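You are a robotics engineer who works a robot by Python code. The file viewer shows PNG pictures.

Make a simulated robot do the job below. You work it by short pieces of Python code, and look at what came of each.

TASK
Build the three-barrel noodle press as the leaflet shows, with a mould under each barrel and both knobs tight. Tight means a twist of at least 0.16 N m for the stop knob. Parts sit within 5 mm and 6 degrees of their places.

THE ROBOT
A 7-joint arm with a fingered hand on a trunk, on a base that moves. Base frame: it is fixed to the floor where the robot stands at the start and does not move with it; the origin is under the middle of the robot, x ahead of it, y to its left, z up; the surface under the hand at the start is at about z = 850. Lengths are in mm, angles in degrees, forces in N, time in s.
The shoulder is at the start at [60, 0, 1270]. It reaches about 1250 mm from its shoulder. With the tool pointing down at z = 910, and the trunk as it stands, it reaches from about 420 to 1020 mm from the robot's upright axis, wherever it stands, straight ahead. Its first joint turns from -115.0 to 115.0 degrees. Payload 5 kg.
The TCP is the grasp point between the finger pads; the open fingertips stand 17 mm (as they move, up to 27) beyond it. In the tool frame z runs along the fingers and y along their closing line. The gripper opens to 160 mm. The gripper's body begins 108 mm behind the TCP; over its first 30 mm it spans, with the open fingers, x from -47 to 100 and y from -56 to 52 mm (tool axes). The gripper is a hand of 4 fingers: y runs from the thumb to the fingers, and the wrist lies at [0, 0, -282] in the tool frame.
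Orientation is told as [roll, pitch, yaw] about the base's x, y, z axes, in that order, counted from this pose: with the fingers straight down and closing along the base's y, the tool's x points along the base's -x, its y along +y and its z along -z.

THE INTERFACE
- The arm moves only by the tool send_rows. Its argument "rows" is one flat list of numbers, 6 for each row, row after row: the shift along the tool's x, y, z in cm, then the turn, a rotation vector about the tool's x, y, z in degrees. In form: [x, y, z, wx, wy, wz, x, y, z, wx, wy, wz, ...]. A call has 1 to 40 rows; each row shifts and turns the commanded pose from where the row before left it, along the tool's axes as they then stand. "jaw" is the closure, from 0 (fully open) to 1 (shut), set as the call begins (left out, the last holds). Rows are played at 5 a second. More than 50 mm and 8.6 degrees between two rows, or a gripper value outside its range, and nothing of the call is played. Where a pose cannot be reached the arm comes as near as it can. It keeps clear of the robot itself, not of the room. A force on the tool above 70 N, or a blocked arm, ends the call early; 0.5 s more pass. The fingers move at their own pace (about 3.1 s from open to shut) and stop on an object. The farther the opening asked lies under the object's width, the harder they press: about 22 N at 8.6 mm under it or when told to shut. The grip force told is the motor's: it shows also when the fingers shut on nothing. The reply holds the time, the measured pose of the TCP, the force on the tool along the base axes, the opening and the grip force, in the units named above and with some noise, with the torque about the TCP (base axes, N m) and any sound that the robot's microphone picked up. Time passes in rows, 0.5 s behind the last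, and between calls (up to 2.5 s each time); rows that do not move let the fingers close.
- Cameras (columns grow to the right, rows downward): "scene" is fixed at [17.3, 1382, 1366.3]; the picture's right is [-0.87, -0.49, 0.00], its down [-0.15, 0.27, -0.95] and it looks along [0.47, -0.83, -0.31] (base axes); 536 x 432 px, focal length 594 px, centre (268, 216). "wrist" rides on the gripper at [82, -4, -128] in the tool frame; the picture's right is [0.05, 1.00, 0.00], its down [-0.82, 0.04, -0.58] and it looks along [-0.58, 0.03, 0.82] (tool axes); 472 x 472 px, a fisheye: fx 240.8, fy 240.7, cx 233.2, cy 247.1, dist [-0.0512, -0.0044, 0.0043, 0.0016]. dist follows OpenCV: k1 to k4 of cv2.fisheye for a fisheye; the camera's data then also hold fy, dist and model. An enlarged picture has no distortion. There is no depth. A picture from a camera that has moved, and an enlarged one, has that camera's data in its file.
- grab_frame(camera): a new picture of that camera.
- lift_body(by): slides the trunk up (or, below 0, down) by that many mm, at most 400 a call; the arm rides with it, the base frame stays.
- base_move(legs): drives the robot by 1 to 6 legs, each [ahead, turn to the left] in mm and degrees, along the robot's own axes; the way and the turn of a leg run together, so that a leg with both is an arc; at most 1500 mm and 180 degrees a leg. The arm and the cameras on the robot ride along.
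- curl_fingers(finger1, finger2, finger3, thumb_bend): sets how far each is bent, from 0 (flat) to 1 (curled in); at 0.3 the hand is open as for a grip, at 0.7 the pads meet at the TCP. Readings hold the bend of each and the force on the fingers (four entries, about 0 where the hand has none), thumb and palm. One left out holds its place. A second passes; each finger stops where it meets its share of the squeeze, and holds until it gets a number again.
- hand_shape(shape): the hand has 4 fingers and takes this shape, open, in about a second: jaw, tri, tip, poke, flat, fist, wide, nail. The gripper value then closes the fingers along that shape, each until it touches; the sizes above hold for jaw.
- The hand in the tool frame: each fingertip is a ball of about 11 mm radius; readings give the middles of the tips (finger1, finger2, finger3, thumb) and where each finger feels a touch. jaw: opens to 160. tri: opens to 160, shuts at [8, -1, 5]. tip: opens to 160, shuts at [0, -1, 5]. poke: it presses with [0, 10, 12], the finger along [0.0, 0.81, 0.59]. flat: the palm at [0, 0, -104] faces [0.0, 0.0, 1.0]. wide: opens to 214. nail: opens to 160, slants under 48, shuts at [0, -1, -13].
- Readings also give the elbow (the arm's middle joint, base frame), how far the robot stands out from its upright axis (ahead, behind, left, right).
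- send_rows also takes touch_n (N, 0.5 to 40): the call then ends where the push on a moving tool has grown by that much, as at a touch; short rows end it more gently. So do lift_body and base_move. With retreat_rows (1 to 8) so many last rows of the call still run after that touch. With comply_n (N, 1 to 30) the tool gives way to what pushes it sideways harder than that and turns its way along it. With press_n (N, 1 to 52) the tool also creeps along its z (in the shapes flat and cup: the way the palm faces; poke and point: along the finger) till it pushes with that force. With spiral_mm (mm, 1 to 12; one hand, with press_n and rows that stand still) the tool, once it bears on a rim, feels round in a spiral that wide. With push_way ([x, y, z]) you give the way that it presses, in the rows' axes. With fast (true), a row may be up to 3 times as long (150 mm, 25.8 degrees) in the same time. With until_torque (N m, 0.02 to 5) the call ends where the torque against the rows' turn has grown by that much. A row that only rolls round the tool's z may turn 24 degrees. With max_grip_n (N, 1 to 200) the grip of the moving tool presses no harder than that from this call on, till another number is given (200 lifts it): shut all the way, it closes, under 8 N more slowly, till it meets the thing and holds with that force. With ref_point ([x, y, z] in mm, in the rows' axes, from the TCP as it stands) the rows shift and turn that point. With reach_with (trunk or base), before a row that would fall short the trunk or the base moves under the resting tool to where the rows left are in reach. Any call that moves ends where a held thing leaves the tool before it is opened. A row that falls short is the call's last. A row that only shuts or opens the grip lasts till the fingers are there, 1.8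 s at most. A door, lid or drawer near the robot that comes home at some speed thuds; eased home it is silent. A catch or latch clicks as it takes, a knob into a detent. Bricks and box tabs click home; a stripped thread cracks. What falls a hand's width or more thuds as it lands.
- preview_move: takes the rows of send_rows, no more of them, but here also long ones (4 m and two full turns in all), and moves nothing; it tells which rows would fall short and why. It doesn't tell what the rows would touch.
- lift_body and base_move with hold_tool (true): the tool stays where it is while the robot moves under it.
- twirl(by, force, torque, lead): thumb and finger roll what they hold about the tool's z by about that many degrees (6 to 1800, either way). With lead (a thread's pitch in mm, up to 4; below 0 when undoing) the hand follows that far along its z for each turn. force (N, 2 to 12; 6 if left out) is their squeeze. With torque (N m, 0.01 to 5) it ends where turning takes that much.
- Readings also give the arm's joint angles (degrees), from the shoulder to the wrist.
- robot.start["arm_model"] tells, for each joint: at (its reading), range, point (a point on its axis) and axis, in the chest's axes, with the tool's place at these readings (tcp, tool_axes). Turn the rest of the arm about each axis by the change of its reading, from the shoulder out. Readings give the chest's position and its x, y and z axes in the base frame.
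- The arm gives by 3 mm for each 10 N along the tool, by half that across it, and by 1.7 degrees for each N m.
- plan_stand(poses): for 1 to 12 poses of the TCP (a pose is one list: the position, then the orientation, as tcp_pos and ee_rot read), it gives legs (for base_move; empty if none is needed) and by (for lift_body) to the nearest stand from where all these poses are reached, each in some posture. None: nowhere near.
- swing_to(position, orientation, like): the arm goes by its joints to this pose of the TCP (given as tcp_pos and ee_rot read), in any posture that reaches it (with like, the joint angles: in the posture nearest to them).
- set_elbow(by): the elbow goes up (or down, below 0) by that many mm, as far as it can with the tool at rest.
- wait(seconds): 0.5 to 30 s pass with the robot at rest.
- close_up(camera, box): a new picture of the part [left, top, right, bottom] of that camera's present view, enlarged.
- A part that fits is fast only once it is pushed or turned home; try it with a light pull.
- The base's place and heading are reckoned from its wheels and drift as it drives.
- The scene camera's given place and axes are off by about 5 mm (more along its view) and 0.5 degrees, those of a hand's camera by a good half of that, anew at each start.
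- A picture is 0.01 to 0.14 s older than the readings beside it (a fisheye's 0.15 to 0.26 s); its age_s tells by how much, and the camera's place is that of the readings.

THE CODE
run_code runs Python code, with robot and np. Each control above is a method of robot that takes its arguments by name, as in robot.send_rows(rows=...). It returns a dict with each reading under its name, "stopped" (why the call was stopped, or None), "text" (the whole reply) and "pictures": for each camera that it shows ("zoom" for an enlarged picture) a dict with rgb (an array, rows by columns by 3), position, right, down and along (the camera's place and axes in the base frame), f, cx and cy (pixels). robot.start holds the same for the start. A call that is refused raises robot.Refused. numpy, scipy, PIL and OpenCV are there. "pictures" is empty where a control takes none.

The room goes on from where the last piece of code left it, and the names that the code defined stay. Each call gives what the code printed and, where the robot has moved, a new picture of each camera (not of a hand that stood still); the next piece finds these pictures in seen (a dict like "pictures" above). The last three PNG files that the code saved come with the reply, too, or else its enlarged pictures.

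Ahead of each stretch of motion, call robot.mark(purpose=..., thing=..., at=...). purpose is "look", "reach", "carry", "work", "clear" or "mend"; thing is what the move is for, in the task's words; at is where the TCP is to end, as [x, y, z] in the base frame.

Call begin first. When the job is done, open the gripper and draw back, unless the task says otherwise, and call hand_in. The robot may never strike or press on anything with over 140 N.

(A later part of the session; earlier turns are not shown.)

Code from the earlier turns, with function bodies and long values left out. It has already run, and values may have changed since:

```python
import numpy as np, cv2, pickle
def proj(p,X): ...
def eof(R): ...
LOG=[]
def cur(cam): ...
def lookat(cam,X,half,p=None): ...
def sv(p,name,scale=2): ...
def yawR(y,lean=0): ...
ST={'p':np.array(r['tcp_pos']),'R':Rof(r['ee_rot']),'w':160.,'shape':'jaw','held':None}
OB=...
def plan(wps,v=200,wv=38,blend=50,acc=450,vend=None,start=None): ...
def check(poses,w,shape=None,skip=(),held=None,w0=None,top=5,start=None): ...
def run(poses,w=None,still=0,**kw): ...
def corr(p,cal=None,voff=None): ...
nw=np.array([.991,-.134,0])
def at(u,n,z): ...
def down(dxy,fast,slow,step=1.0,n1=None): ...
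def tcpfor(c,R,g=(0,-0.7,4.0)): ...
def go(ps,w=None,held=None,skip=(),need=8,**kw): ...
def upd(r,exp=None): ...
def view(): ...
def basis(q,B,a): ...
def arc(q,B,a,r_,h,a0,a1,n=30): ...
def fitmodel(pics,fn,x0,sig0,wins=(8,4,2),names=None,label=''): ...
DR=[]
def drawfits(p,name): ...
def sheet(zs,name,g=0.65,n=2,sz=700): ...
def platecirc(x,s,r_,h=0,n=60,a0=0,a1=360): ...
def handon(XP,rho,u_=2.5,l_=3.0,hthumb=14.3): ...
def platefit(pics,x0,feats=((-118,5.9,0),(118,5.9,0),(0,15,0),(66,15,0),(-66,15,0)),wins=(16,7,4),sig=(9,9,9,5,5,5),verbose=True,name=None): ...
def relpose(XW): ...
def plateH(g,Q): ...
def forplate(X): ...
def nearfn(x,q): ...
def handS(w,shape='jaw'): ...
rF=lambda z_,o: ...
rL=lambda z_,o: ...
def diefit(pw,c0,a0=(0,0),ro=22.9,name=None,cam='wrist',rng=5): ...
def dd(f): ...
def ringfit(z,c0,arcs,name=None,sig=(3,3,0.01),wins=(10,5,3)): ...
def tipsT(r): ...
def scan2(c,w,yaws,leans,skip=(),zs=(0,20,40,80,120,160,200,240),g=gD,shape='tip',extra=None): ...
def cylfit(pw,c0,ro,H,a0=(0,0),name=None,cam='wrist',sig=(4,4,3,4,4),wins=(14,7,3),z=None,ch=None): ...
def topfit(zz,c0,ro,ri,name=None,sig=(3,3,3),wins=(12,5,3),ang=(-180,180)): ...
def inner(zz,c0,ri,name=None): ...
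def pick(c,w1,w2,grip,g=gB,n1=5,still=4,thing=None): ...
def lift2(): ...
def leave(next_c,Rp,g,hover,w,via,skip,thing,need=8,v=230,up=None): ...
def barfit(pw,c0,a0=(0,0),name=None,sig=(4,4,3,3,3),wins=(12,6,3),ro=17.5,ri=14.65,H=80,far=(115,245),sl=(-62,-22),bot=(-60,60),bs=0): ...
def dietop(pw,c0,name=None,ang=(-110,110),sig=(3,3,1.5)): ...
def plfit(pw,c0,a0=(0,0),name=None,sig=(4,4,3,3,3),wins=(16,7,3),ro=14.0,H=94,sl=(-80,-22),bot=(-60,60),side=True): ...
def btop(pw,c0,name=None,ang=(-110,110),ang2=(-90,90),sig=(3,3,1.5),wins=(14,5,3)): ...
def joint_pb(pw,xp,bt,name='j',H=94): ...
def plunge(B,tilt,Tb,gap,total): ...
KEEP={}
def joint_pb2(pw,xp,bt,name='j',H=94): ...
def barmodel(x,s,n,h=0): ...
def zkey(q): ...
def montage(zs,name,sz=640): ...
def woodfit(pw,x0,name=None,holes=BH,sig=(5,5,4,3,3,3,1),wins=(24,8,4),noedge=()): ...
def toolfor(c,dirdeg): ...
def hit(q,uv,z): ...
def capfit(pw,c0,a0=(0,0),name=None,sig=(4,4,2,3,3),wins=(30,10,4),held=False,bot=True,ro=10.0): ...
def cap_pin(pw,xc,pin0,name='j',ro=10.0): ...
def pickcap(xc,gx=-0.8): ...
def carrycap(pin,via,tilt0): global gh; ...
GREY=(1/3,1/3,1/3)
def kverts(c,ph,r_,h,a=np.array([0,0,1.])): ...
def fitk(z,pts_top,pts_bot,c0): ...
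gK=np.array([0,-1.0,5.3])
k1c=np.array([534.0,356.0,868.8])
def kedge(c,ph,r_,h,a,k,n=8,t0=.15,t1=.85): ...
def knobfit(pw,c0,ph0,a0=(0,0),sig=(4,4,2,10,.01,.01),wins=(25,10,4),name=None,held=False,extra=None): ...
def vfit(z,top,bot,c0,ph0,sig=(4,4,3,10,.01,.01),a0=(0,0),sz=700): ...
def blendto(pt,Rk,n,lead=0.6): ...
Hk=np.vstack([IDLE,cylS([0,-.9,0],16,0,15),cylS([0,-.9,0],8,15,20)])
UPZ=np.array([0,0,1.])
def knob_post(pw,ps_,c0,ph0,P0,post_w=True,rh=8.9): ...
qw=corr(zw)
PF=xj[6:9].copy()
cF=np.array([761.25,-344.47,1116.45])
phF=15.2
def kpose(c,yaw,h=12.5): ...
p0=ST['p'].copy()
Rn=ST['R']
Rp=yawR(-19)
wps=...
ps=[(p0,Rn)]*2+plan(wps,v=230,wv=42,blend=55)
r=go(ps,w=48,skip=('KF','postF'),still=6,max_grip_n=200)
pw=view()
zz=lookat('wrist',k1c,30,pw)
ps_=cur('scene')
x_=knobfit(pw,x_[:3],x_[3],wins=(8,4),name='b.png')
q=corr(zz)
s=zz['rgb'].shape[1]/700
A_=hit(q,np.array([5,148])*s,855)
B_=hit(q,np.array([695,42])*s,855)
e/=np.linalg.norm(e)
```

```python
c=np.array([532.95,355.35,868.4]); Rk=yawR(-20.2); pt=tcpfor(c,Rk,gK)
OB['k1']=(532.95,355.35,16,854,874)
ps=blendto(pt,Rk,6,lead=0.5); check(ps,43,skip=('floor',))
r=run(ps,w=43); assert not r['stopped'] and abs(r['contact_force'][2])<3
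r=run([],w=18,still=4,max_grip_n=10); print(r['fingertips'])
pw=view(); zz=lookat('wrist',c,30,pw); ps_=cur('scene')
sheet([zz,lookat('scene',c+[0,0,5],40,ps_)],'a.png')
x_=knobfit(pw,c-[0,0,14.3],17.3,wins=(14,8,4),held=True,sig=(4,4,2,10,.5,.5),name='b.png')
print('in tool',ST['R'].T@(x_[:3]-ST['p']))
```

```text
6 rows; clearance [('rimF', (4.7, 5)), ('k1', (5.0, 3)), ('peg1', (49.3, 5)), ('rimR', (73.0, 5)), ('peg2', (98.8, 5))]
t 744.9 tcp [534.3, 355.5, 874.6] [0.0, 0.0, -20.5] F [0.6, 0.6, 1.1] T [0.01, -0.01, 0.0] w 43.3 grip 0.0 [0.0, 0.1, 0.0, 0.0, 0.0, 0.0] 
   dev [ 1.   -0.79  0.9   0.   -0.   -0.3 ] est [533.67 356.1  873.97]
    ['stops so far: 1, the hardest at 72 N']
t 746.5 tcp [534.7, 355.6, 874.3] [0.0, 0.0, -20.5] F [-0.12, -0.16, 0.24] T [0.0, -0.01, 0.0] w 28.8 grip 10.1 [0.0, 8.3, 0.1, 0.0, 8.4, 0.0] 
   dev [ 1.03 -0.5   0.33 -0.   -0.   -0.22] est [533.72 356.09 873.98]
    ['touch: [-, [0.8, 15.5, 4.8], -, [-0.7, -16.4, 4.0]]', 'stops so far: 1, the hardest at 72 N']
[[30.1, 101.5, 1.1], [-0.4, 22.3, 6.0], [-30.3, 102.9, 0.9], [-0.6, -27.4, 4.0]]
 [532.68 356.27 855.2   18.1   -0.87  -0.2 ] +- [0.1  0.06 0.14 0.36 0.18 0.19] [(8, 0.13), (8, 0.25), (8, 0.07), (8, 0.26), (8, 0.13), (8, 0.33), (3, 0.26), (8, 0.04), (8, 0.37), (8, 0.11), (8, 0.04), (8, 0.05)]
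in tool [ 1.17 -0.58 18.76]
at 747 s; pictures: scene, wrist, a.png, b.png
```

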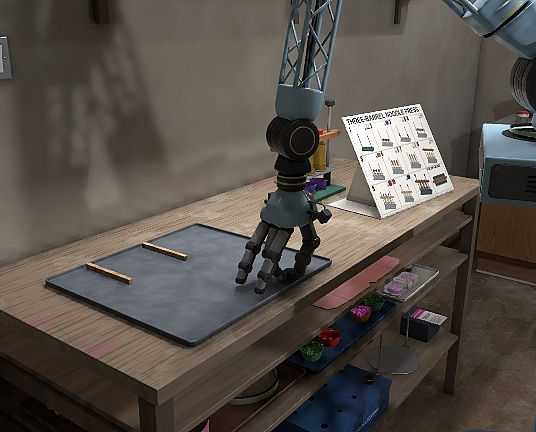

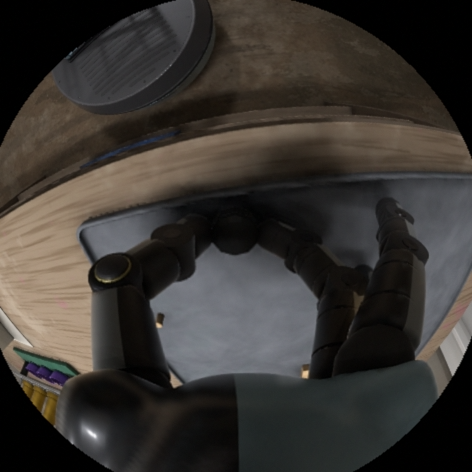

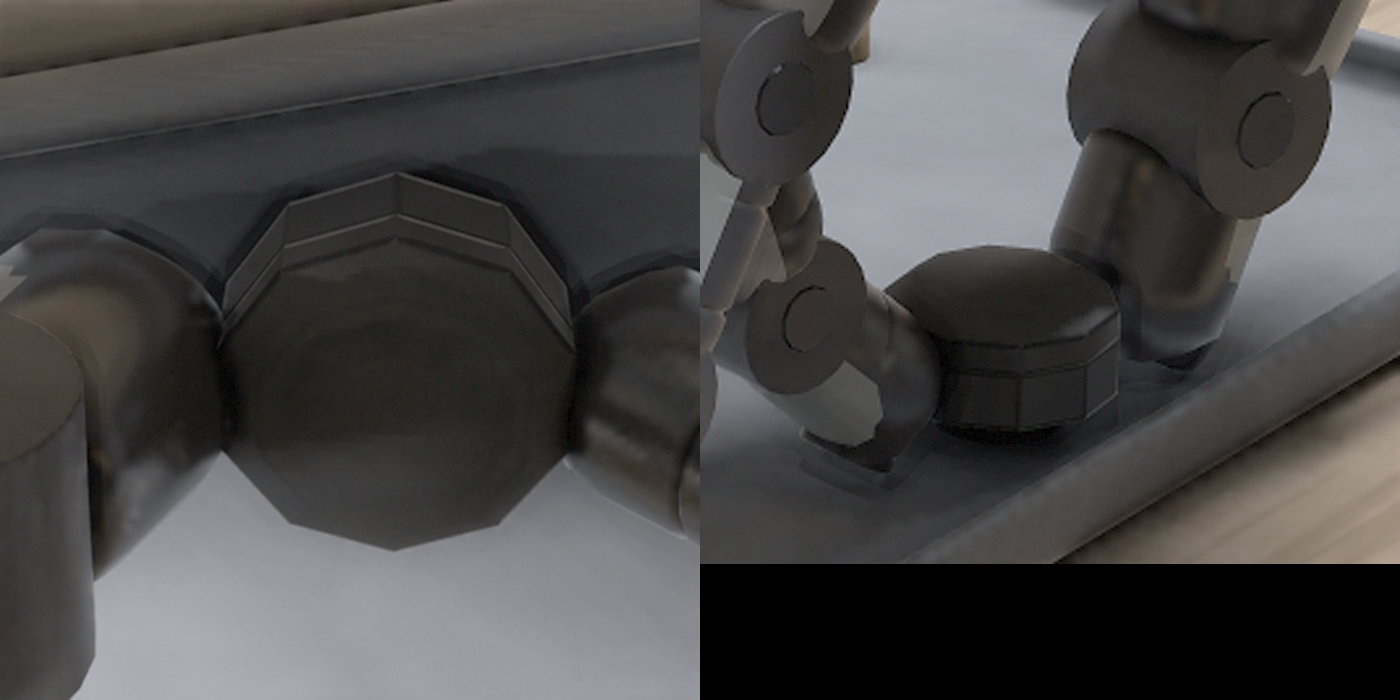

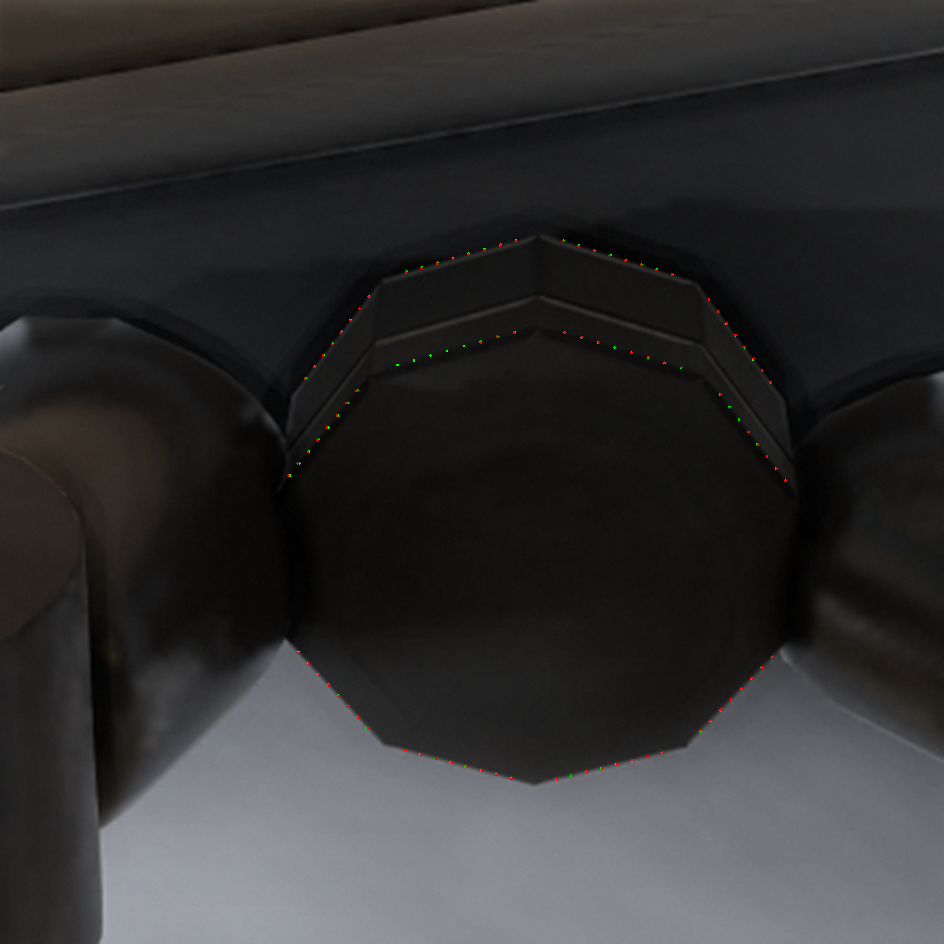

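```python
kb1=ST['R'].T@(x_[:3]-ST['p']); ph_rel=x_[3]-eof(ST['R'])[2]
OB.pop('k1',None)
Rq=yawR(-55); Rn=ST['R']; p0=ST['p'].copy(); bK=np.array([0.7,-0.8,19.3])
pNn=np.array([791.5,-109.8,1128.3]); hov=tcpfor(pNn+[0,0,35],Rq,bK)
wps=[(p0+[0,0,90],Rn),(np.array([740,20,1180.]),yawR(-48)),(hov,Rq)]
l2=lift2(); ps=l2+plan(wps,v=230,blend=90,start=l2[-1])
robot.mark(purpose='carry',thing='stop knob',at=tcpfor(pNn-[0,0,7],Rq,bK).tolist())
check(ps,28,held=Hk,skip=('floor',))
r=go(ps,held=Hk,skip=('rimF',),still=7)
pw=view(); ps_=cur('scene')
c0=ST['p']+ST['R']@bK; ph0=ph_rel+eof(ST['R'])[2]
zw,zs,fn=knob_post(pw,ps_,c0,ph0,pNn)
sv(zw,'b.png',2); sv(zs,'c.png',2); print(r['fingertips'],r['joint angles'],c0,ph0)
```

```text
19 rows; clearance [('rimF', (5.7, 0)), ('postN', (30.4, 17)), ('peg1', (52.1, 0)), ('rimR', (75.8, 0)), ('peg2', (99.9, 0))]
19 rows; clearance [('postN', (30.4, 17)), ('peg1', (51.9, 0)), ('rimR', (75.7, 0)), ('peg2', (99.8, 0)), ('wall', (112.4, 18))]
wrist high: max z 1465, max n 800
t 750.8 tcp [787.3, -98.3, 1182.6] [-0.2, 0.4, -54.2] F [-0.2, -0.2, 0.5] T [0.06, 0.06, 0.01] w 28.4 grip 9.9 [0.1, 8.1, 0.1, 0.0, 8.1, 0.0] STOP: stopped in row 20: the arm was blocked; the commanded pose is now the measured one
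   dev [-5.26 11.61  0.    0.21  0.39  0.8 ] est [ 787.59  -99.79 1180.1 ]
    ['touch: [-, [0.4, 14.3, 5.3], -, [0.4, -15.5, 3.0]]', 'the forearm leant on something, up to 19 N', 'stops so far: 2, the hardest at 72 N']
[[30.7, 99.6, 2.7], [-0.4, 22.3, 6.0], [-29.9, 99.3, 3.2], [-0.6, -27.4, 4.0]] [39.0, 33.3, 14.3, 88.6, -8.9, 59.8, -47.3] [ 786.41  -98.48 1161.03] -15.825865701508924
at 751 s; pictures: scene, wrist, b.png, c.png
```

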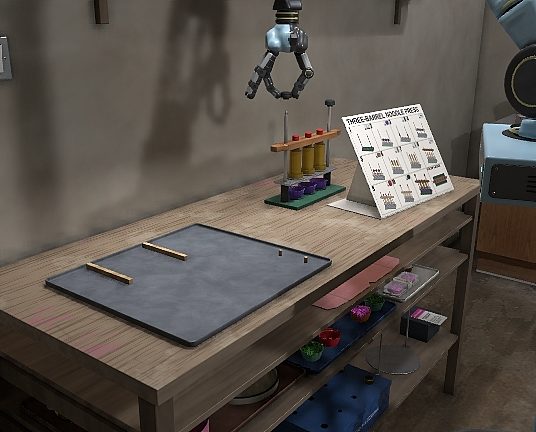

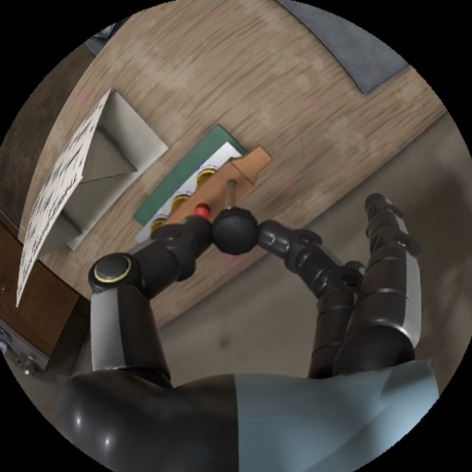

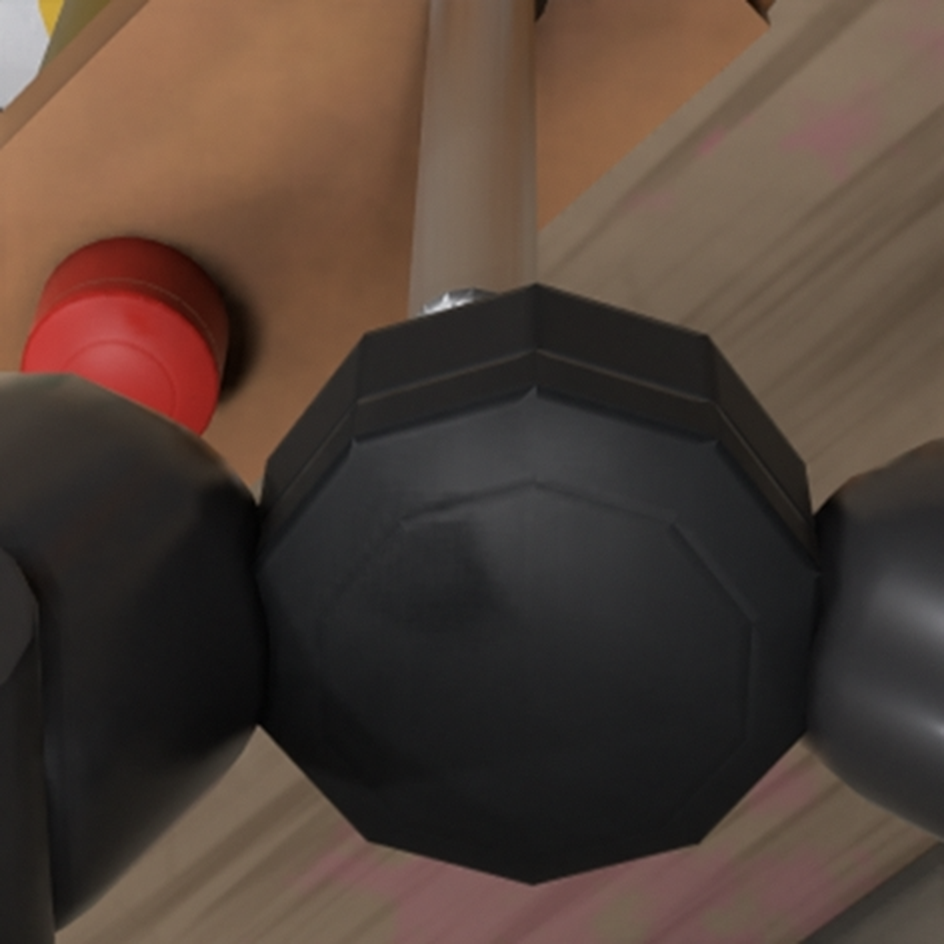

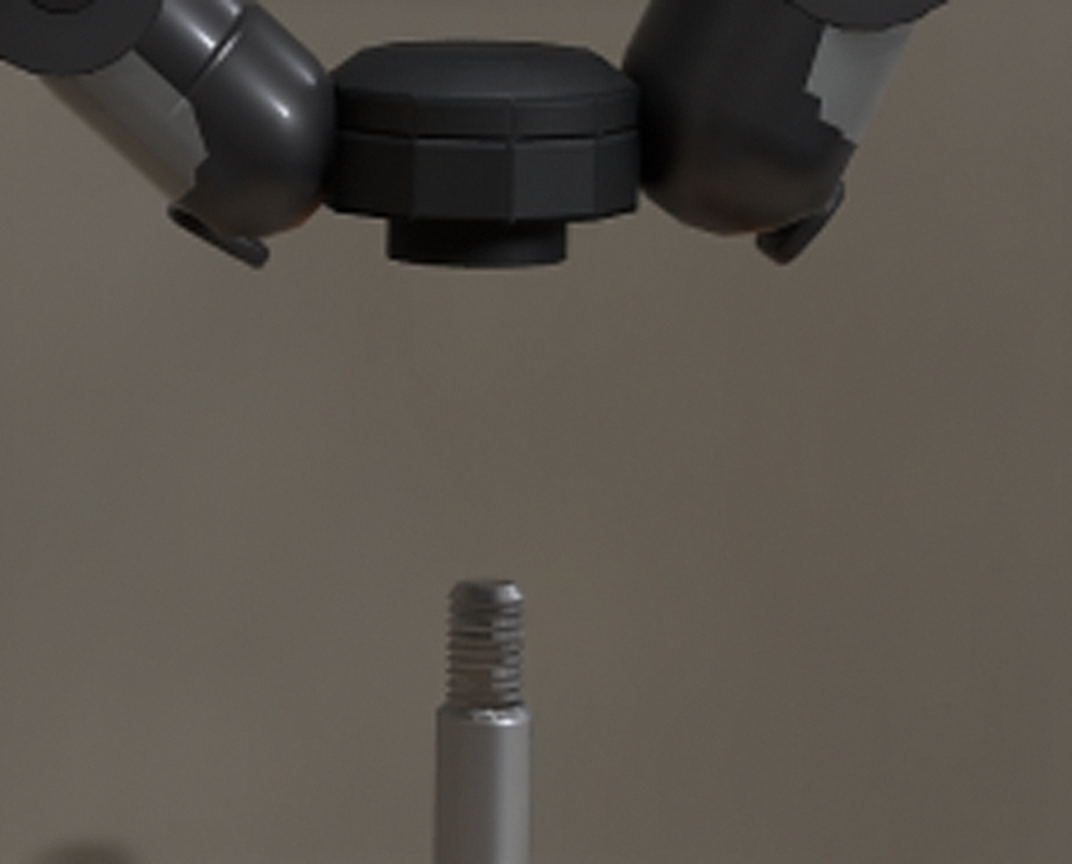

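```python
print(r['text'])
z_=robot.close_up(camera='scene',box=[230,0,430,110])['pictures']['zoom']; sheet([z_],'a.png',n=1,sz=1200)
qs=corr(ps_)
def ray(q,uv): d=np.array(q['along'])+np.array(q['right'])*(uv[0]-q['cx'])/q['f']+np.array(q['down'])*(uv[1]-q['cy'])/q['f']; return np.array(q['position']),d
for uv in ((102,23),(295,22),(397,23),(295,0)):
    o,d=ray(qs,uv); t=(1040-o@nw)/(d@nw); print(uv,o+t*d)
for L_ in LOG[-14:]:
    if 'elbow' in L_: print(L_['t'],L_['tcp_pos'],L_['elbow'],L_['chest position'])
```

```text
t: 750.8
tcp_pos: [787.3, -98.3, 1182.6]
ee_rot: [-0.2, 0.4, -54.2]
contact_force: [-0.2, -0.2, 0.5]
torque: [0.06, 0.06, 0.01]
gripper_width: 28.4
grasp_force: 9.9
shape: tip
bend: [0.23, 0.64, 0.23, 0.63]
finger forces: [0.1, 8.1, 0.1, 0.0, 8.1, 0.0]
fingertips: [[30.7, 99.6, 2.7], [-0.4, 22.3, 6.0], [-29.9, 99.3, 3.2], [-0.6, -27.4, 4.0]]
touch: [-, [0.4, 14.3, 5.3], -, [0.4, -15.5, 3.0]]
joint angles: [39.0, 33.3, 14.3, 88.6, -8.9, 59.8, -47.3]
elbow: [382.4, -9.4, 1659.0]
joints allow a turn about the tool's z of: [270.0, -160.0]
the forearm leant on something, up to 19 N
trunk travel left (down, up): [-623.0, 367.0]
robot x, y, heading: [47.8, 116.6, 10.7]
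stands out: [808.0, 310.0, 350.0, 410.0]
chest position: [45.2, 116.1, 1268.6]
chest axes: [[0.9822, 0.1878, 0.0001], [-0.1878, 0.9822, 0.0001], [0.0, -0.0001, 1.0]]
stops so far: 2, the hardest at 72 N
stopped in row 20: the arm was blocked; the commanded pose is now the measured one
(102, 23) [1086.91  277.09 1361.66]
(295, 22) [ 978.47 -524.92 1366.51]
(397, 23) [  871.41 -1316.64  1364.86]
(295, 0) [ 978.82 -522.33 1436.97]
616.8 [769.0, 611.7, 874.9] [594.1, 215.3, 1319.3] [46.0, 115.9, 1264.8]
623.9 [759.7, -345.5, 1182.2] [299.0, -286.7, 1470.8] [45.1, 115.1, 1266.0]
627.9 [759.2, -345.4, 1142.2] [301.9, -290.6, 1456.6] [45.3, 115.0, 1266.0]
629.7 [759.2, -345.6, 1141.9] [301.9, -290.6, 1456.6] [45.1, 115.2, 1266.0]
671.8 [761.2, -345.4, 1139.1] [394.4, -122.4, 1589.4] [45.0, 114.4, 1267.6]
731.9 [761.4, -344.4, 1134.5] [431.6, -70.0, 1590.8] [45.0, 114.4, 1267.6]
731.9 [761.4, -344.4, 1134.5] [431.6, -70.0, 1590.8] [45.0, 114.4, 1267.6]
732.7 [760.6, -344.0, 1135.6] [423.6, -78.8, 1589.6] [44.9, 114.3, 1267.6]
734.6 [761.0, -344.3, 1134.2] [426.2, -80.2, 1590.2] [45.1, 114.4, 1267.6]
736.2 [761.0, -344.7, 1134.0] [426.1, -79.6, 1590.4] [45.0, 114.6, 1267.7]
743.5 [538.2, 360.2, 903.2] [436.1, 250.5, 1622.5] [45.0, 114.8, 1268.0]
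744.9 [534.3, 355.5, 874.6] [449.7, 267.9, 1600.5] [44.8, 114.8, 1268.0]
746.5 [534.7, 355.6, 874.3] [449.7, 267.9, 1600.5] [45.0, 114.8, 1267.9]
750.8 [787.3, -98.3, 1182.6] [382.4, -9.4, 1659.0] [45.2, 116.1, 1268.6]
at 751 s; pictures: a.png
```

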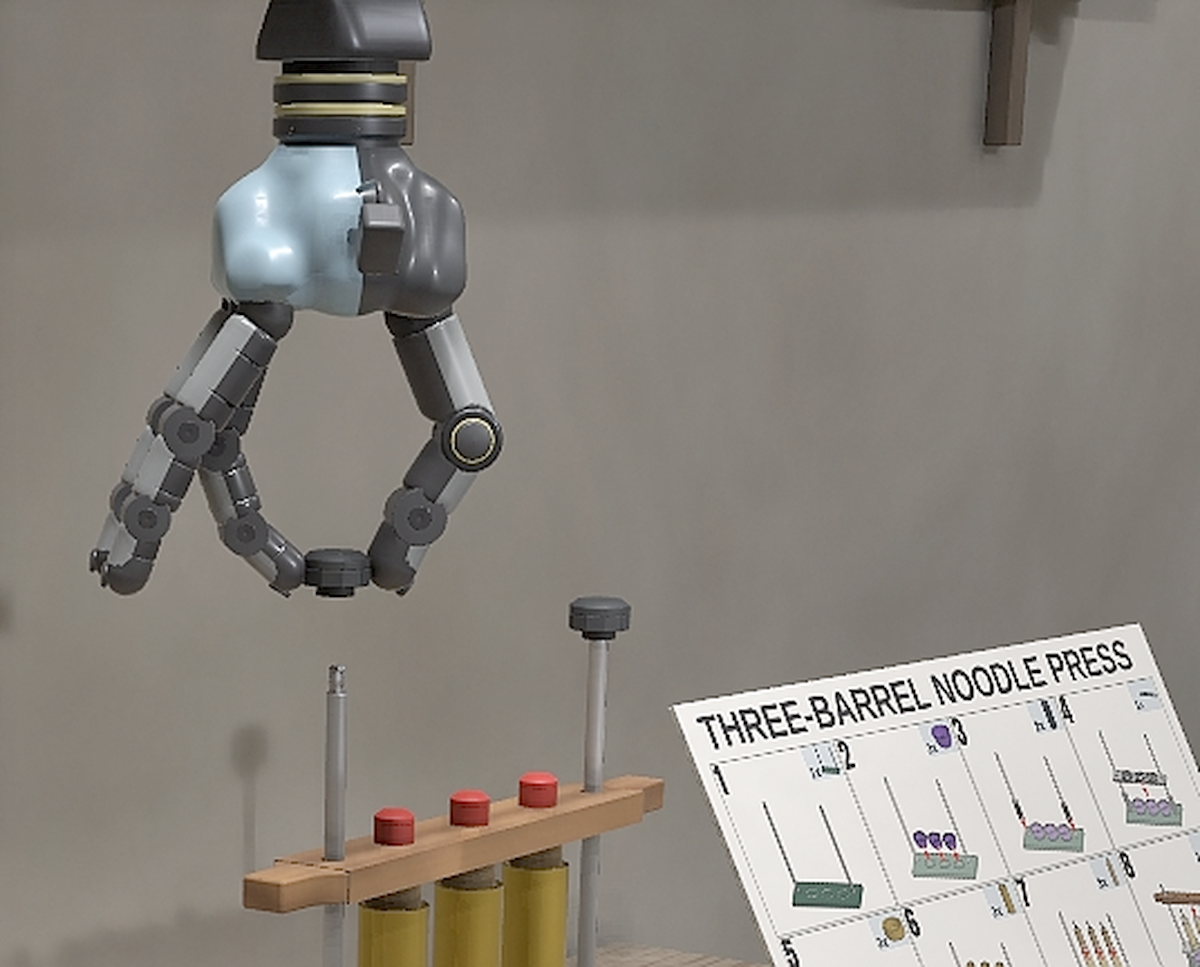

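```python
hS=None
# calibrate the shoulder's near edge on the far post's hover picture
zwF=DRF if False else None
def shoulder_h(q,P,uv):
    best=[]
    for h in np.arange(-17,-10,.05):
        e1,e2,D=basis(q,P,UPZ); best.append((np.linalg.norm(proj(q,P+e1*4.9+UPZ*h)-np.array(uv)),h))
    return min(best)
print(shoulder_h(qw,PF,(498/2,209/2)))
hS=shoulder_h(qw,PF,(498/2,209/2))[1]
def knob_post2(pw,ps_,c0,ph0,P0,span=35):
    zw,zs,f0=knob_post(pw,ps_,c0,ph0,P0,post_w=False)
    def fn(x,q):
        o=f0(x,q)
        if q['position'][1]<1000: o.append((arc(q,x[6:9],UPZ,4.9,hS,-span,span,14),-1,GREY))
        else: o[-1]=(o[-1][0],0,GREY)
        return o
    return zw,zs,fn
q1=corr(zw); q2=corr(zs)
xk=vfit(zw,[(258,723),(367,840),(534,885),(699,843),(807,729),(820,573),(718,440),(535,389),(354,440),(257,572)],[(266,462),(364,335),(535,283),(709,334),(806,463)],c0,ph0,sig=(3,3,.7,5,1,1),sz=944)
for zt in (1126,1128.3,1130):
    E=hit(q1,(470/2,289/2),zt+hS); P=E-basis(q1,E,UPZ)[0]*4.9; P[2]=zt
    print(P,proj(q2,P)-proj(q2,xk[:3]),'seen',((486-477)/2,(583-257)/2))
```

```text
(np.float64(1.3087377712980068), np.float64(-12.599999999999937))
vfit [ 786.79  -98.17 1161.    -15.44    0.1    -0.47] 3.0662365509467033
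[ 791.89 -112.23 1126.  ] [  7.05 166.13] seen (4.5, 163.0)
[ 791.24 -111.35 1128.3 ] [  8.07 155.46] seen (4.5, 163.0)
[ 790.77 -110.7  1130.  ] [  8.82 147.55] seen (4.5, 163.0)
at 751 s; pictures: none, as the robot has not moved
```

```python
P0=np.array([791.9,-112.0,1126.6])
zw,zs,fn=knob_post2(pw,ps_,xk[:3],xk[3],P0,span=22); q2=corr(zs)
mmpx=np.linalg.norm(xk[:3]-q2['position'])/q2['f']; o_=np.array([0.8,-0.4])
DR.clear(); xj=fitmodel([zw,zs],fn,[*xk[:4],0,0,*P0,*o_],[3,3,1.,5,1,1,4,4,4,3,3],wins=(10,5,3))
drawfits(zw,'b.png'); drawfits(zs,'c.png')
print('in tool',ST['R'].T@(xj[:3]-ST['p']),kb1,'post-knob',xj[6:9]-xj[:3],eof(ST['R']),ST['p'])
```

```text
[ 786.65  -98.11 1161.16  -15.65    0.08   -0.25  791.56 -111.43 1128.94   -0.49    1.89] +- [0.11 0.12 0.14 0.44 0.51 0.5  0.09 0.12 0.26 0.07 0.23] [(8, 0.04), (8, 0.03), (8, 0.03), (8, 0.11), (8, 0.07), (8, 0.02), (8, 0.09), (8, 0.03), (8, 0.6), (12, 0.25), (9, 0.49), 0, (10, 0.35), 0, (10, 0.26), 0, (1, 1.85), (8, 0.55), (7, 0.21), 0, (6, 0.27)]
in tool [ 0.87 -0.39 19.18] [ 1.17 -0.58 18.76] post-knob [  4.92 -13.33 -32.21] [ -0.21   0.48 -54.25] [ 787.62  -98.67 1180.32]
at 751 s; pictures: b.png, c.png
```

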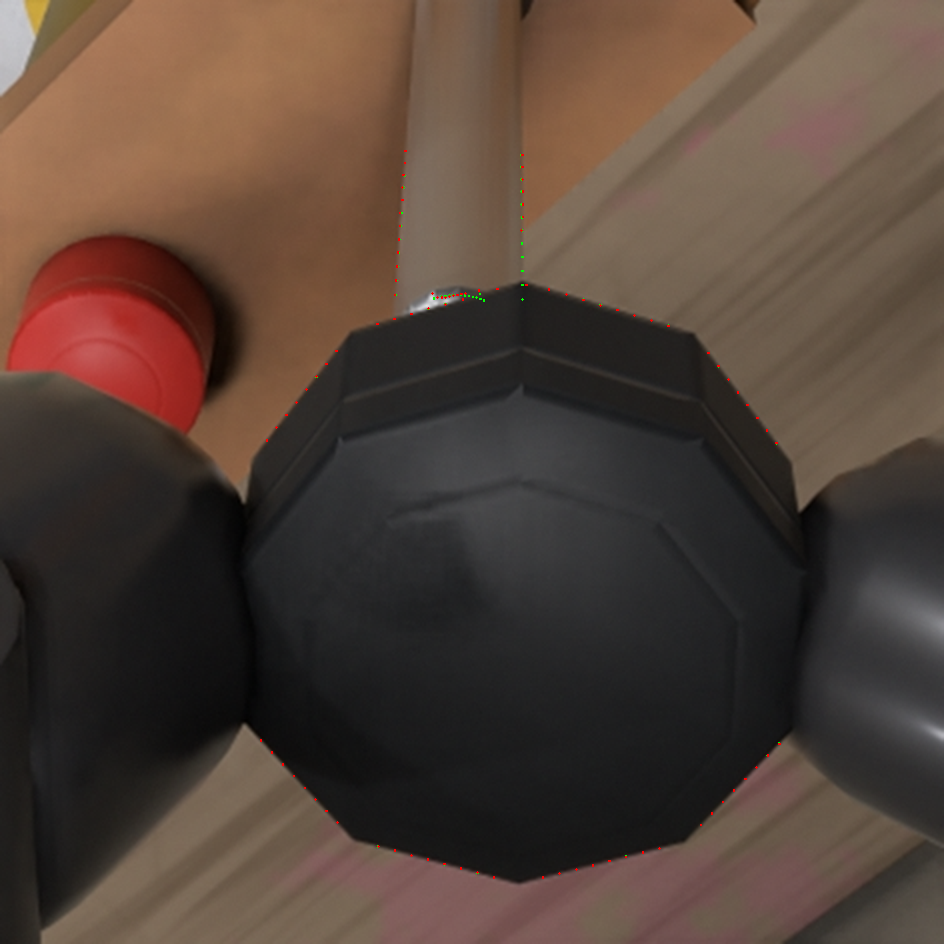

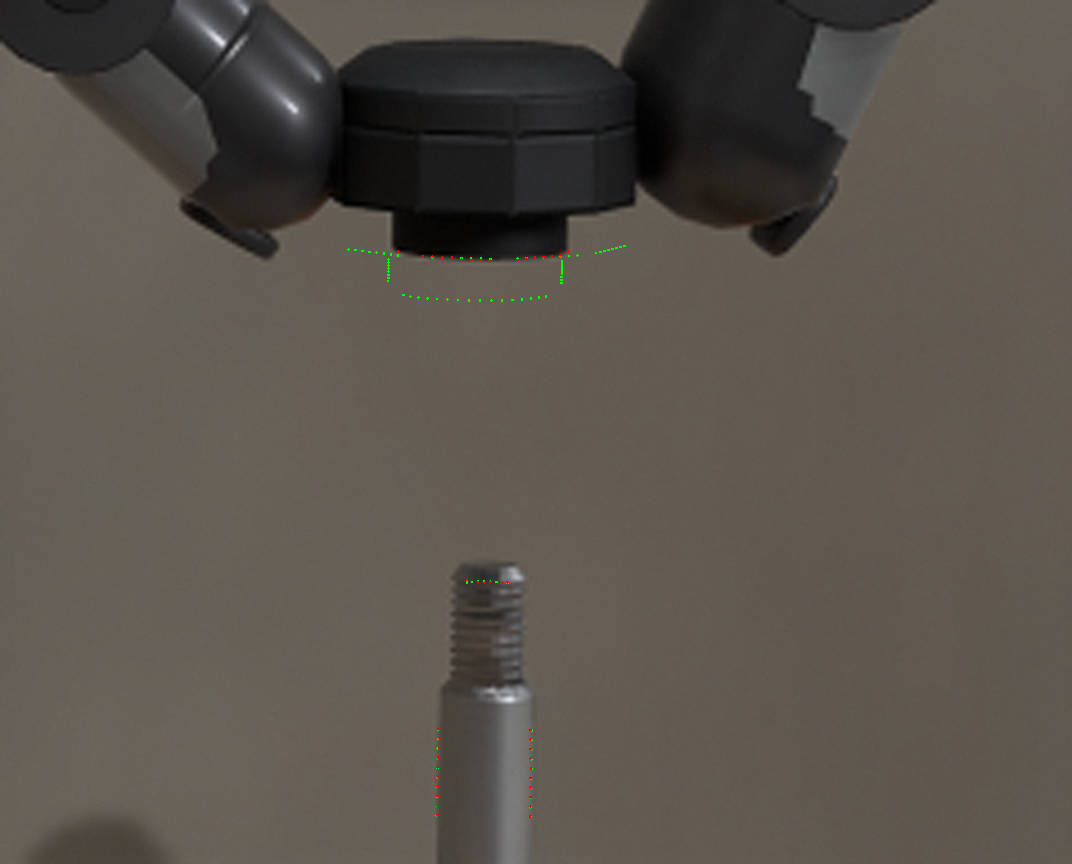

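```python
p0=ST['p'].copy(); Rn=ST['R']; Rq=yawR(-54.3); kb=np.array([0.9,-0.45,19.1])
cb=p0+Rn@kb; tgt=tcpfor(cb+[5.1,-13.6,-19.5],Rq,kb)
ps=[(p0+[0,0,-3],Rn),(p0+[0,0,-9],Rn),(p0+(tgt-p0)*[.25,.25,.75],Rq),(p0+(tgt-p0)*[.65,.65,.9],Rq),(p0+(tgt-p0)*[.92,.92,.98],Rq),(tgt,Rq)]
robot.mark(purpose='carry',thing='stop knob',at=(tgt-[0,0,21]).tolist())
r=go(ps,held=Hk,need=8,still=6); print(r['elbow'])
pw=view(); ps_=cur('scene')
c0=ST['p']+ST['R']@kb; ph0=-15.65
zw,zs,fn=knob_post2(pw,ps_,c0,ph0,c0-[0,0,15],span=45)
sv(zw,'b.png',2); sv(zs,'c.png',2); print(c0,proj(corr(zs),c0)*2)
```

```text
6 rows; clearance [('postN', (8.8, 5)), ('C0', (92.6, 5)), ('P0p', (101.5, 5)), ('Bar', (102.8, 5)), ('wall', (112.8, 5))]
wrist high: max z 1459, max n 800
t 753.4 tcp [792.8, -113.1, 1162.1] [-0.2, -0.1, -54.2] F [-0.09, 0.14, -0.25] T [-0.02, 0.02, -0.01] w 28.4 grip 9.9 [0.0, 8.1, 0.0, 0.0, 8.1, 0.0] 
   dev [ 0.23 -0.92  1.27 -0.2   0.1   0.1 ] est [ 792.67 -112.53 1161.25]
    ['touch: [-, [1.1, 15.4, 4.8], -, [-0.7, -16.3, 3.9]]', 'the forearm leant on something, up to 7 N', 'stops so far: 2, the hardest at 72 N']
[389.6, -19.9, 1653.3]
[ 791.8  -112.02 1142.43] [487.13 340.75]
at 753 s; pictures: scene, wrist, b.png, c.png
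```

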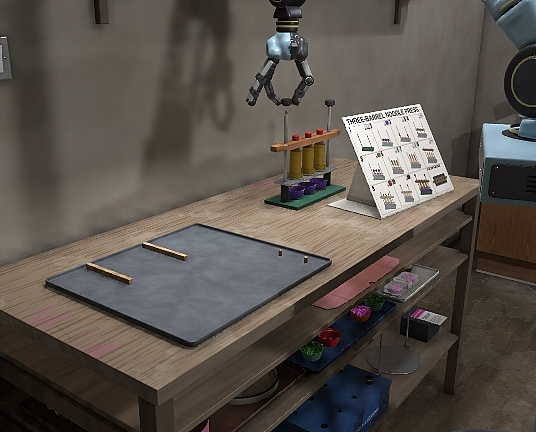

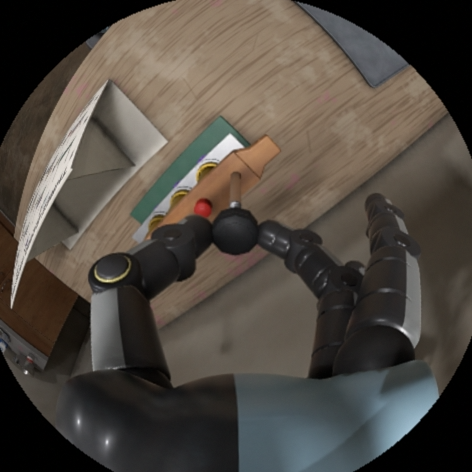

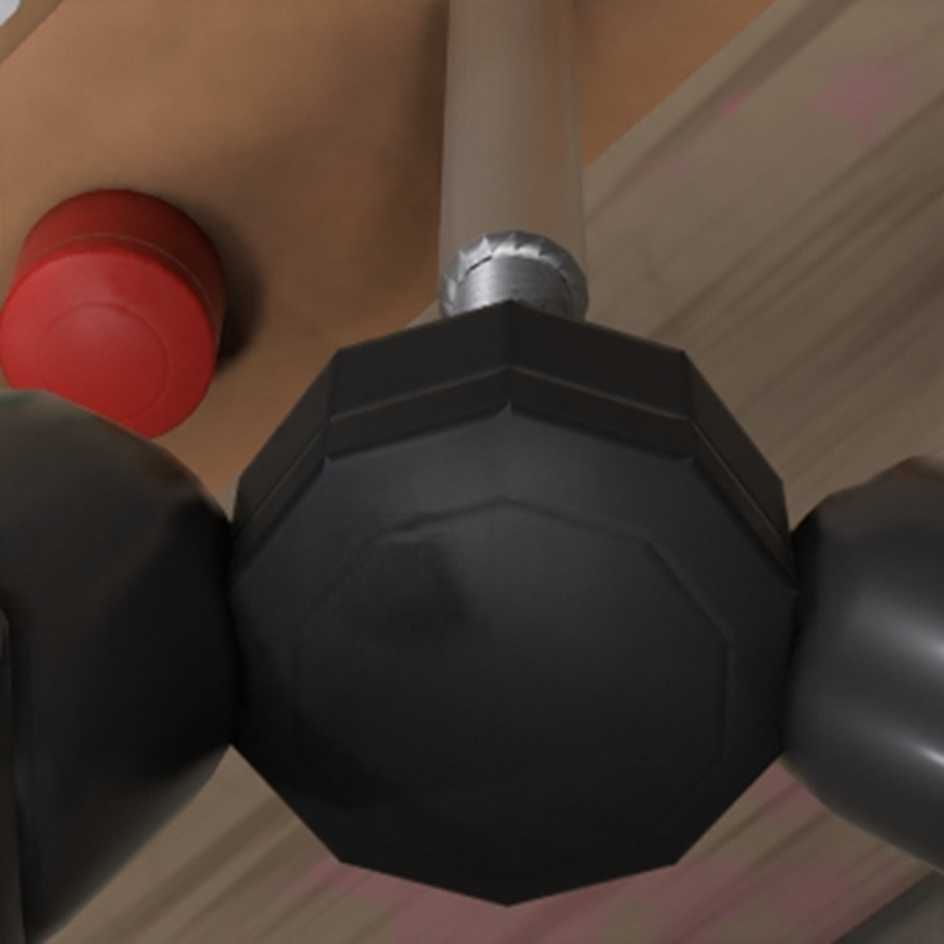

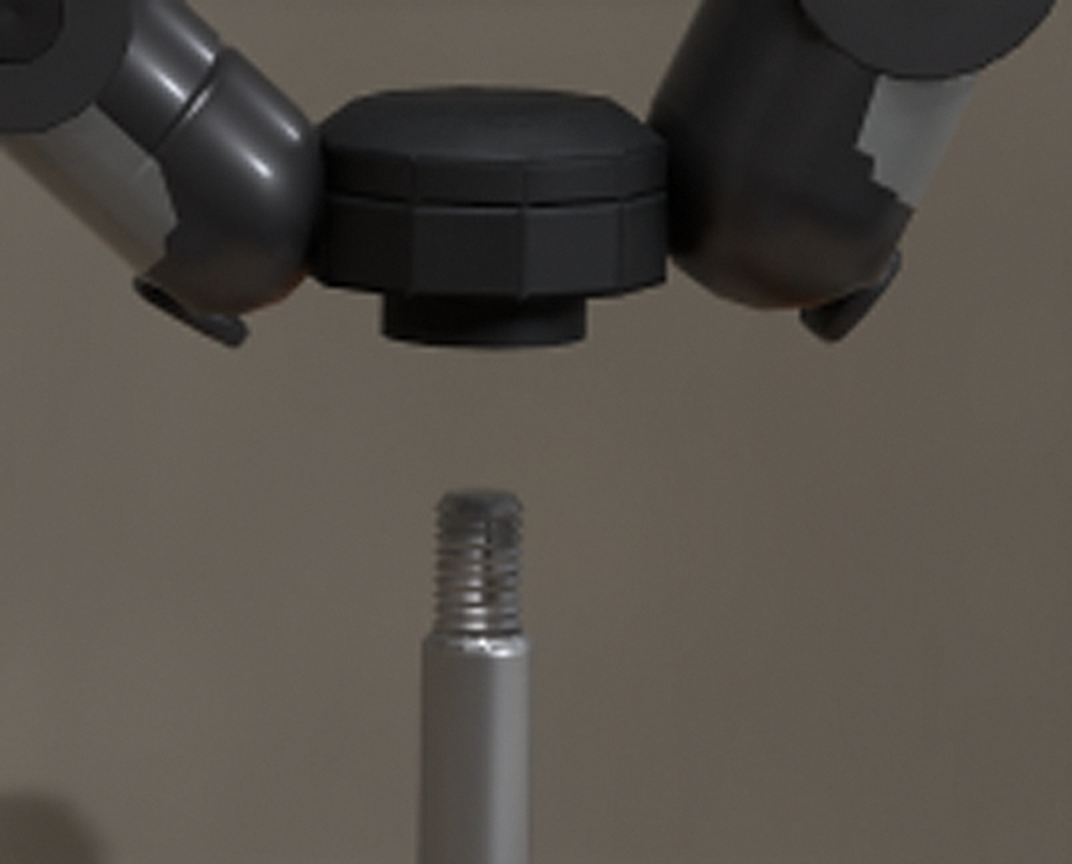

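```python
rw=robot.wait(seconds=0.5); print([l for l in rw['text'].split('\n') if 'leant' in l or l.startswith(('mean','tcp','elbow'))])
q1=corr(zw); q2=corr(zs)
xk=vfit(zw,[(231,742),(341,861),(509,907),(676,863),(787,746),(797,590),(694,458),(510,407),(327,458),(230,590)],[(239,478),(337,351),(512,299),(685,351),(784,482)],c0,ph0,sig=(3,3,.5,5,1,1),sz=944)
for zt in (1127,1128.3,1130):
    E=hit(q1,(514/2,229/2),zt+hS); P=E-basis(q1,E,UPZ)[0]*4.9; P[2]=zt
    print(P,P-xk[:3],proj(q2,P)-proj(q2,xk[:3]),'seen',((480-483.5)/2,(493-336)/2))
```

```text
['tcp_pos: [792.8, -113.1, 1162.1]', 'mean force: [-0.28, 0.32, -0.25]', 'elbow: [389.6, -19.9, 1653.3]']
vfit [ 791.96 -111.96 1142.28  -15.36   -0.2    -0.31] 3.26392708296533
[ 792.15 -111.45 1127.  ] [  0.18   0.51 -15.28] [-3.69 87.87] seen (-1.75, 78.5)
[ 791.77 -111.   1128.3 ] [ -0.19   0.96 -13.98] [-2.86 80.92] seen (-1.75, 78.5)
[ 791.28 -110.4  1130.  ] [ -0.69   1.55 -12.28] [-1.77 71.81] seen (-1.75, 78.5)
at 754 s; pictures: scene, wrist
```

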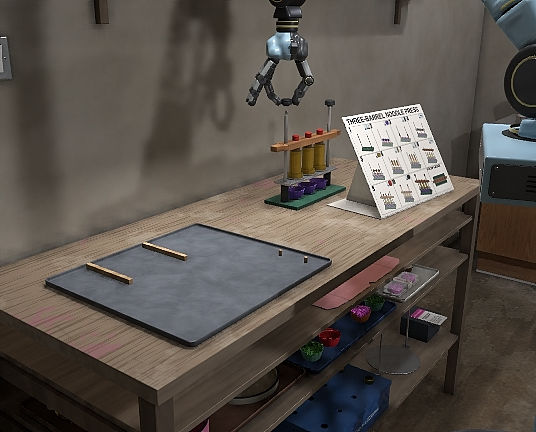

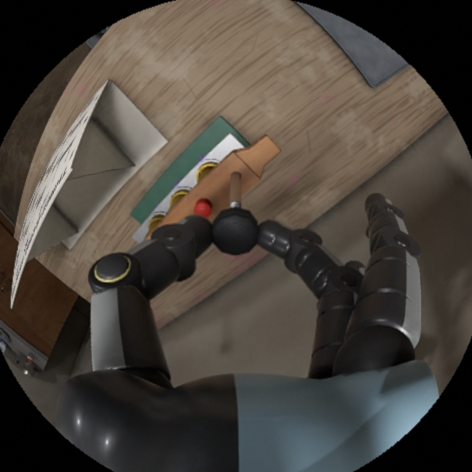

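```python
PN2=np.array([791.6,-110.8,1128.7])
ps=down([-0.48,1.25],11,13,step=1.0,n1=4)
r=run(ps,touch_n=3.0); print(r['elbow'])
pw=view(); ps_=cur('scene')
KEEP['kN0']=lookat('scene',PN2+[0,0,-3],22,ps_)
sheet([lookat('wrist',PN2+[0,0,5],30,pw),KEEP['kN0']],'a.png')
```

```text
t 757.7 tcp [791.8, -110.7, 1139.9] [-0.2, -0.1, -54.2] F [0.6, -2.3, -0.7] T [-0.03, -0.01, 0.0] w 28.3 grip 10.0 [0.0, 7.9, 0.0, 0.0, 8.8, 0.1] STOP: stopped in row 16: the force on the tool changed by as much as was asked; the commanded po
   dev [-0.43  0.5   2.37 -0.11  0.03  0.03] est [ 792.14 -111.15 1139.87]
    ['touch: [-, [0.7, 15.8, 5.1], -, [-0.1, -16.5, 4.0]]', 'stops so far: 2, the hardest at 72 N']
[395.9, -19.3, 1649.6]
at 758 s; pictures: scene, wrist, a.png
```

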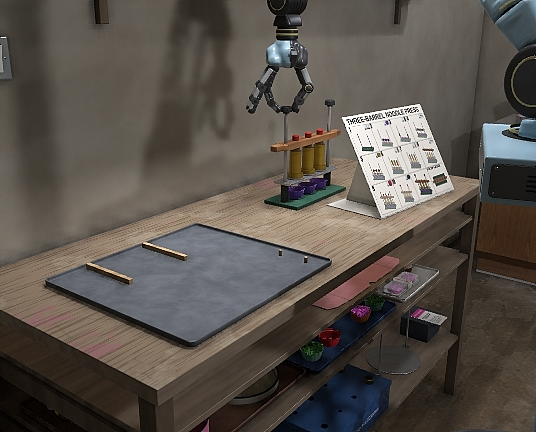

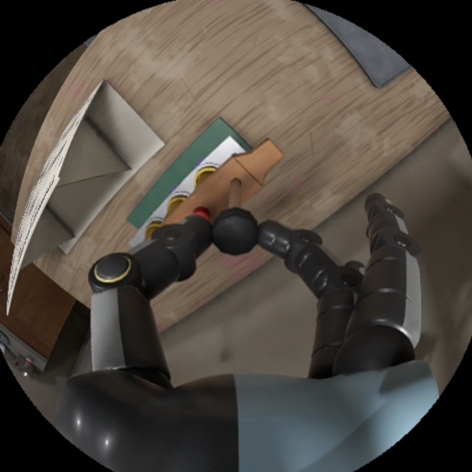

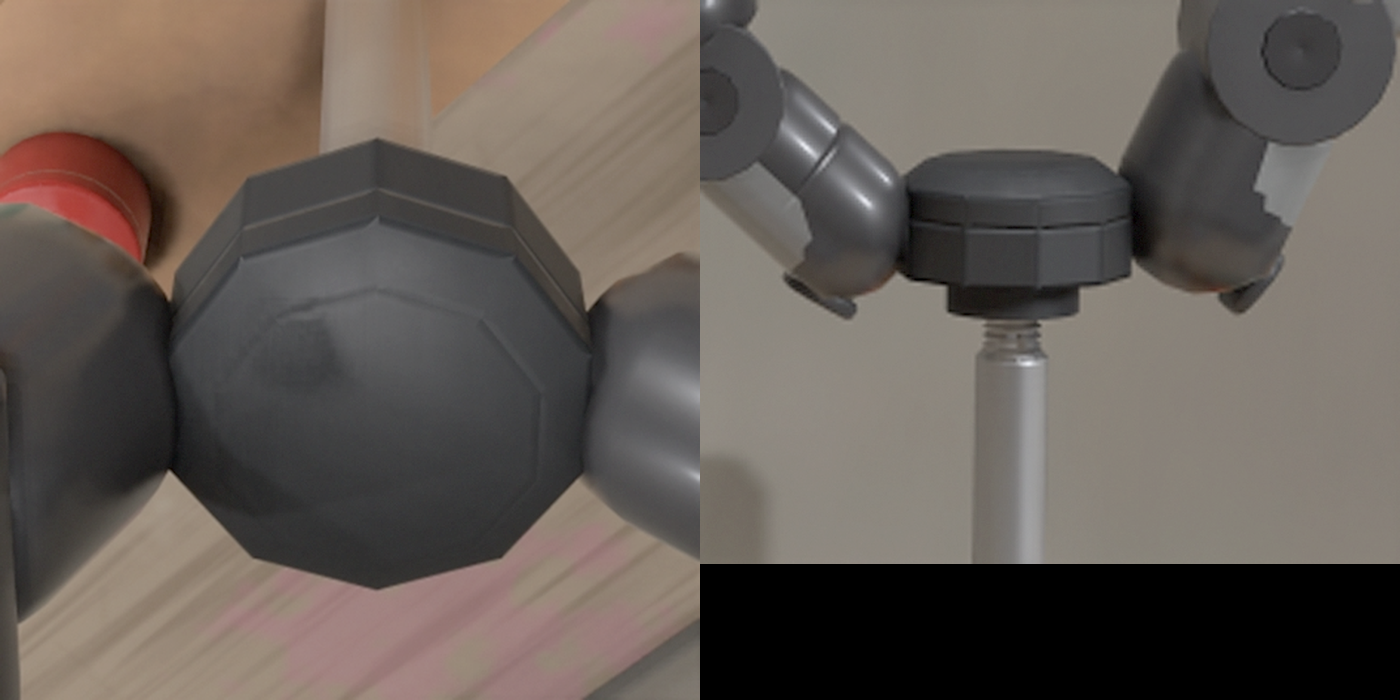

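```python
robot.mark(purpose='work',thing='stop knob',at=(ST['p']-[0,0,5.3]).tolist())
r=run([(ST['p']+[0.1,-0.4,-0.5],ST['R'])],w=26,max_grip_n=200)
assert not r['stopped']
r=robot.twirl(by=1800,force=10,torque=0.22,lead=1.25); print(r['text'])
upd(r)
ps_=cur('scene'); pw=view()
z_=lookat('scene',PN2+[0,0,-3],22,ps_)
sheet([KEEP['kN0'],z_,lookat('wrist',PN2+[0,0,0],30,pw),lookat('scene',[775,-227,1000],160,ps_)],'a.png')
```

```text
t 758.3 tcp [791.8, -110.8, 1140.0] [-0.2, -0.1, -54.2] F [-0.2, -1.8, 0.5] T [-0.03, 0.0, 0.0] w 28.3 grip 6.1 [0.1, 6.1, 0.0, 0.1, 6.9, 0.1] 
   dev [-0.37  0.61  0.08 -0.09  0.01  0.03] est [ 792.16 -111.39 1139.92]
    ['touch: [-, [1.0, 14.4, 5.3], -, [-0.5, -15.5, 3.6]]', 'stops so far: 2, the hardest at 72 N']
t: 823.6
tcp_pos: [791.1, -111.0, 1135.1]
ee_rot: [0.1, -0.3, 55.0]
contact_force: [0.3, 0.2, 0.7]
mean force: [-0.18, -0.06, -0.56]
torque: [0.0, 0.02, -0.01]
gripper_width: 38.7
grasp_force: 0.1
shape: tip
bend: [0.03, 0.6, 0.02, 0.6]
finger forces: [0.0, 0.0, 0.0, 0.1, 0.1, 0.0]
fingertips: [[29.9, 121.6, -11.9], [0.4, 29.8, 5.8], [-30.2, 124.0, -14.9], [-0.5, -31.5, 3.8]]
joint angles: [-1.6, 45.4, -49.3, 89.6, 37.7, 62.7, 168.8]
elbow: [480.0, 176.5, 1599.2]
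trunk travel left (down, up): [-623.0, 367.0]
robot x, y, heading: [47.9, 116.6, 10.7]
stands out: [760.0, 310.0, 350.0, 448.0]
chest position: [45.4, 116.3, 1268.5]
chest axes: [[0.9822, 0.1877, -0.0001], [-0.1877, 0.9822, 0.0], [0.0001, 0.0, 1.0]]
stops so far: 2, the hardest at 72 N
fingers rolled: 1150.0
strokes: 7
t 823.6 tcp [791.1, -111.0, 1135.1] [0.1, -0.3, 55.0] F [-0.18, -0.06, -0.56] T [0.0, 0.02, -0.01] w 38.7 grip 0.1 [0.0, 0.0, 0.0, 0.1, 0.1, 0.0] 
   dev [0. 0. 0. 0. 0. 0.] est [ 791.1 -111.  1135.1]
    ['stops so far: 2, the hardest at 72 N', 'fingers rolled: 1150.0', 'strokes: 7']
at 824 s; pictures: scene, wrist, a.png
```

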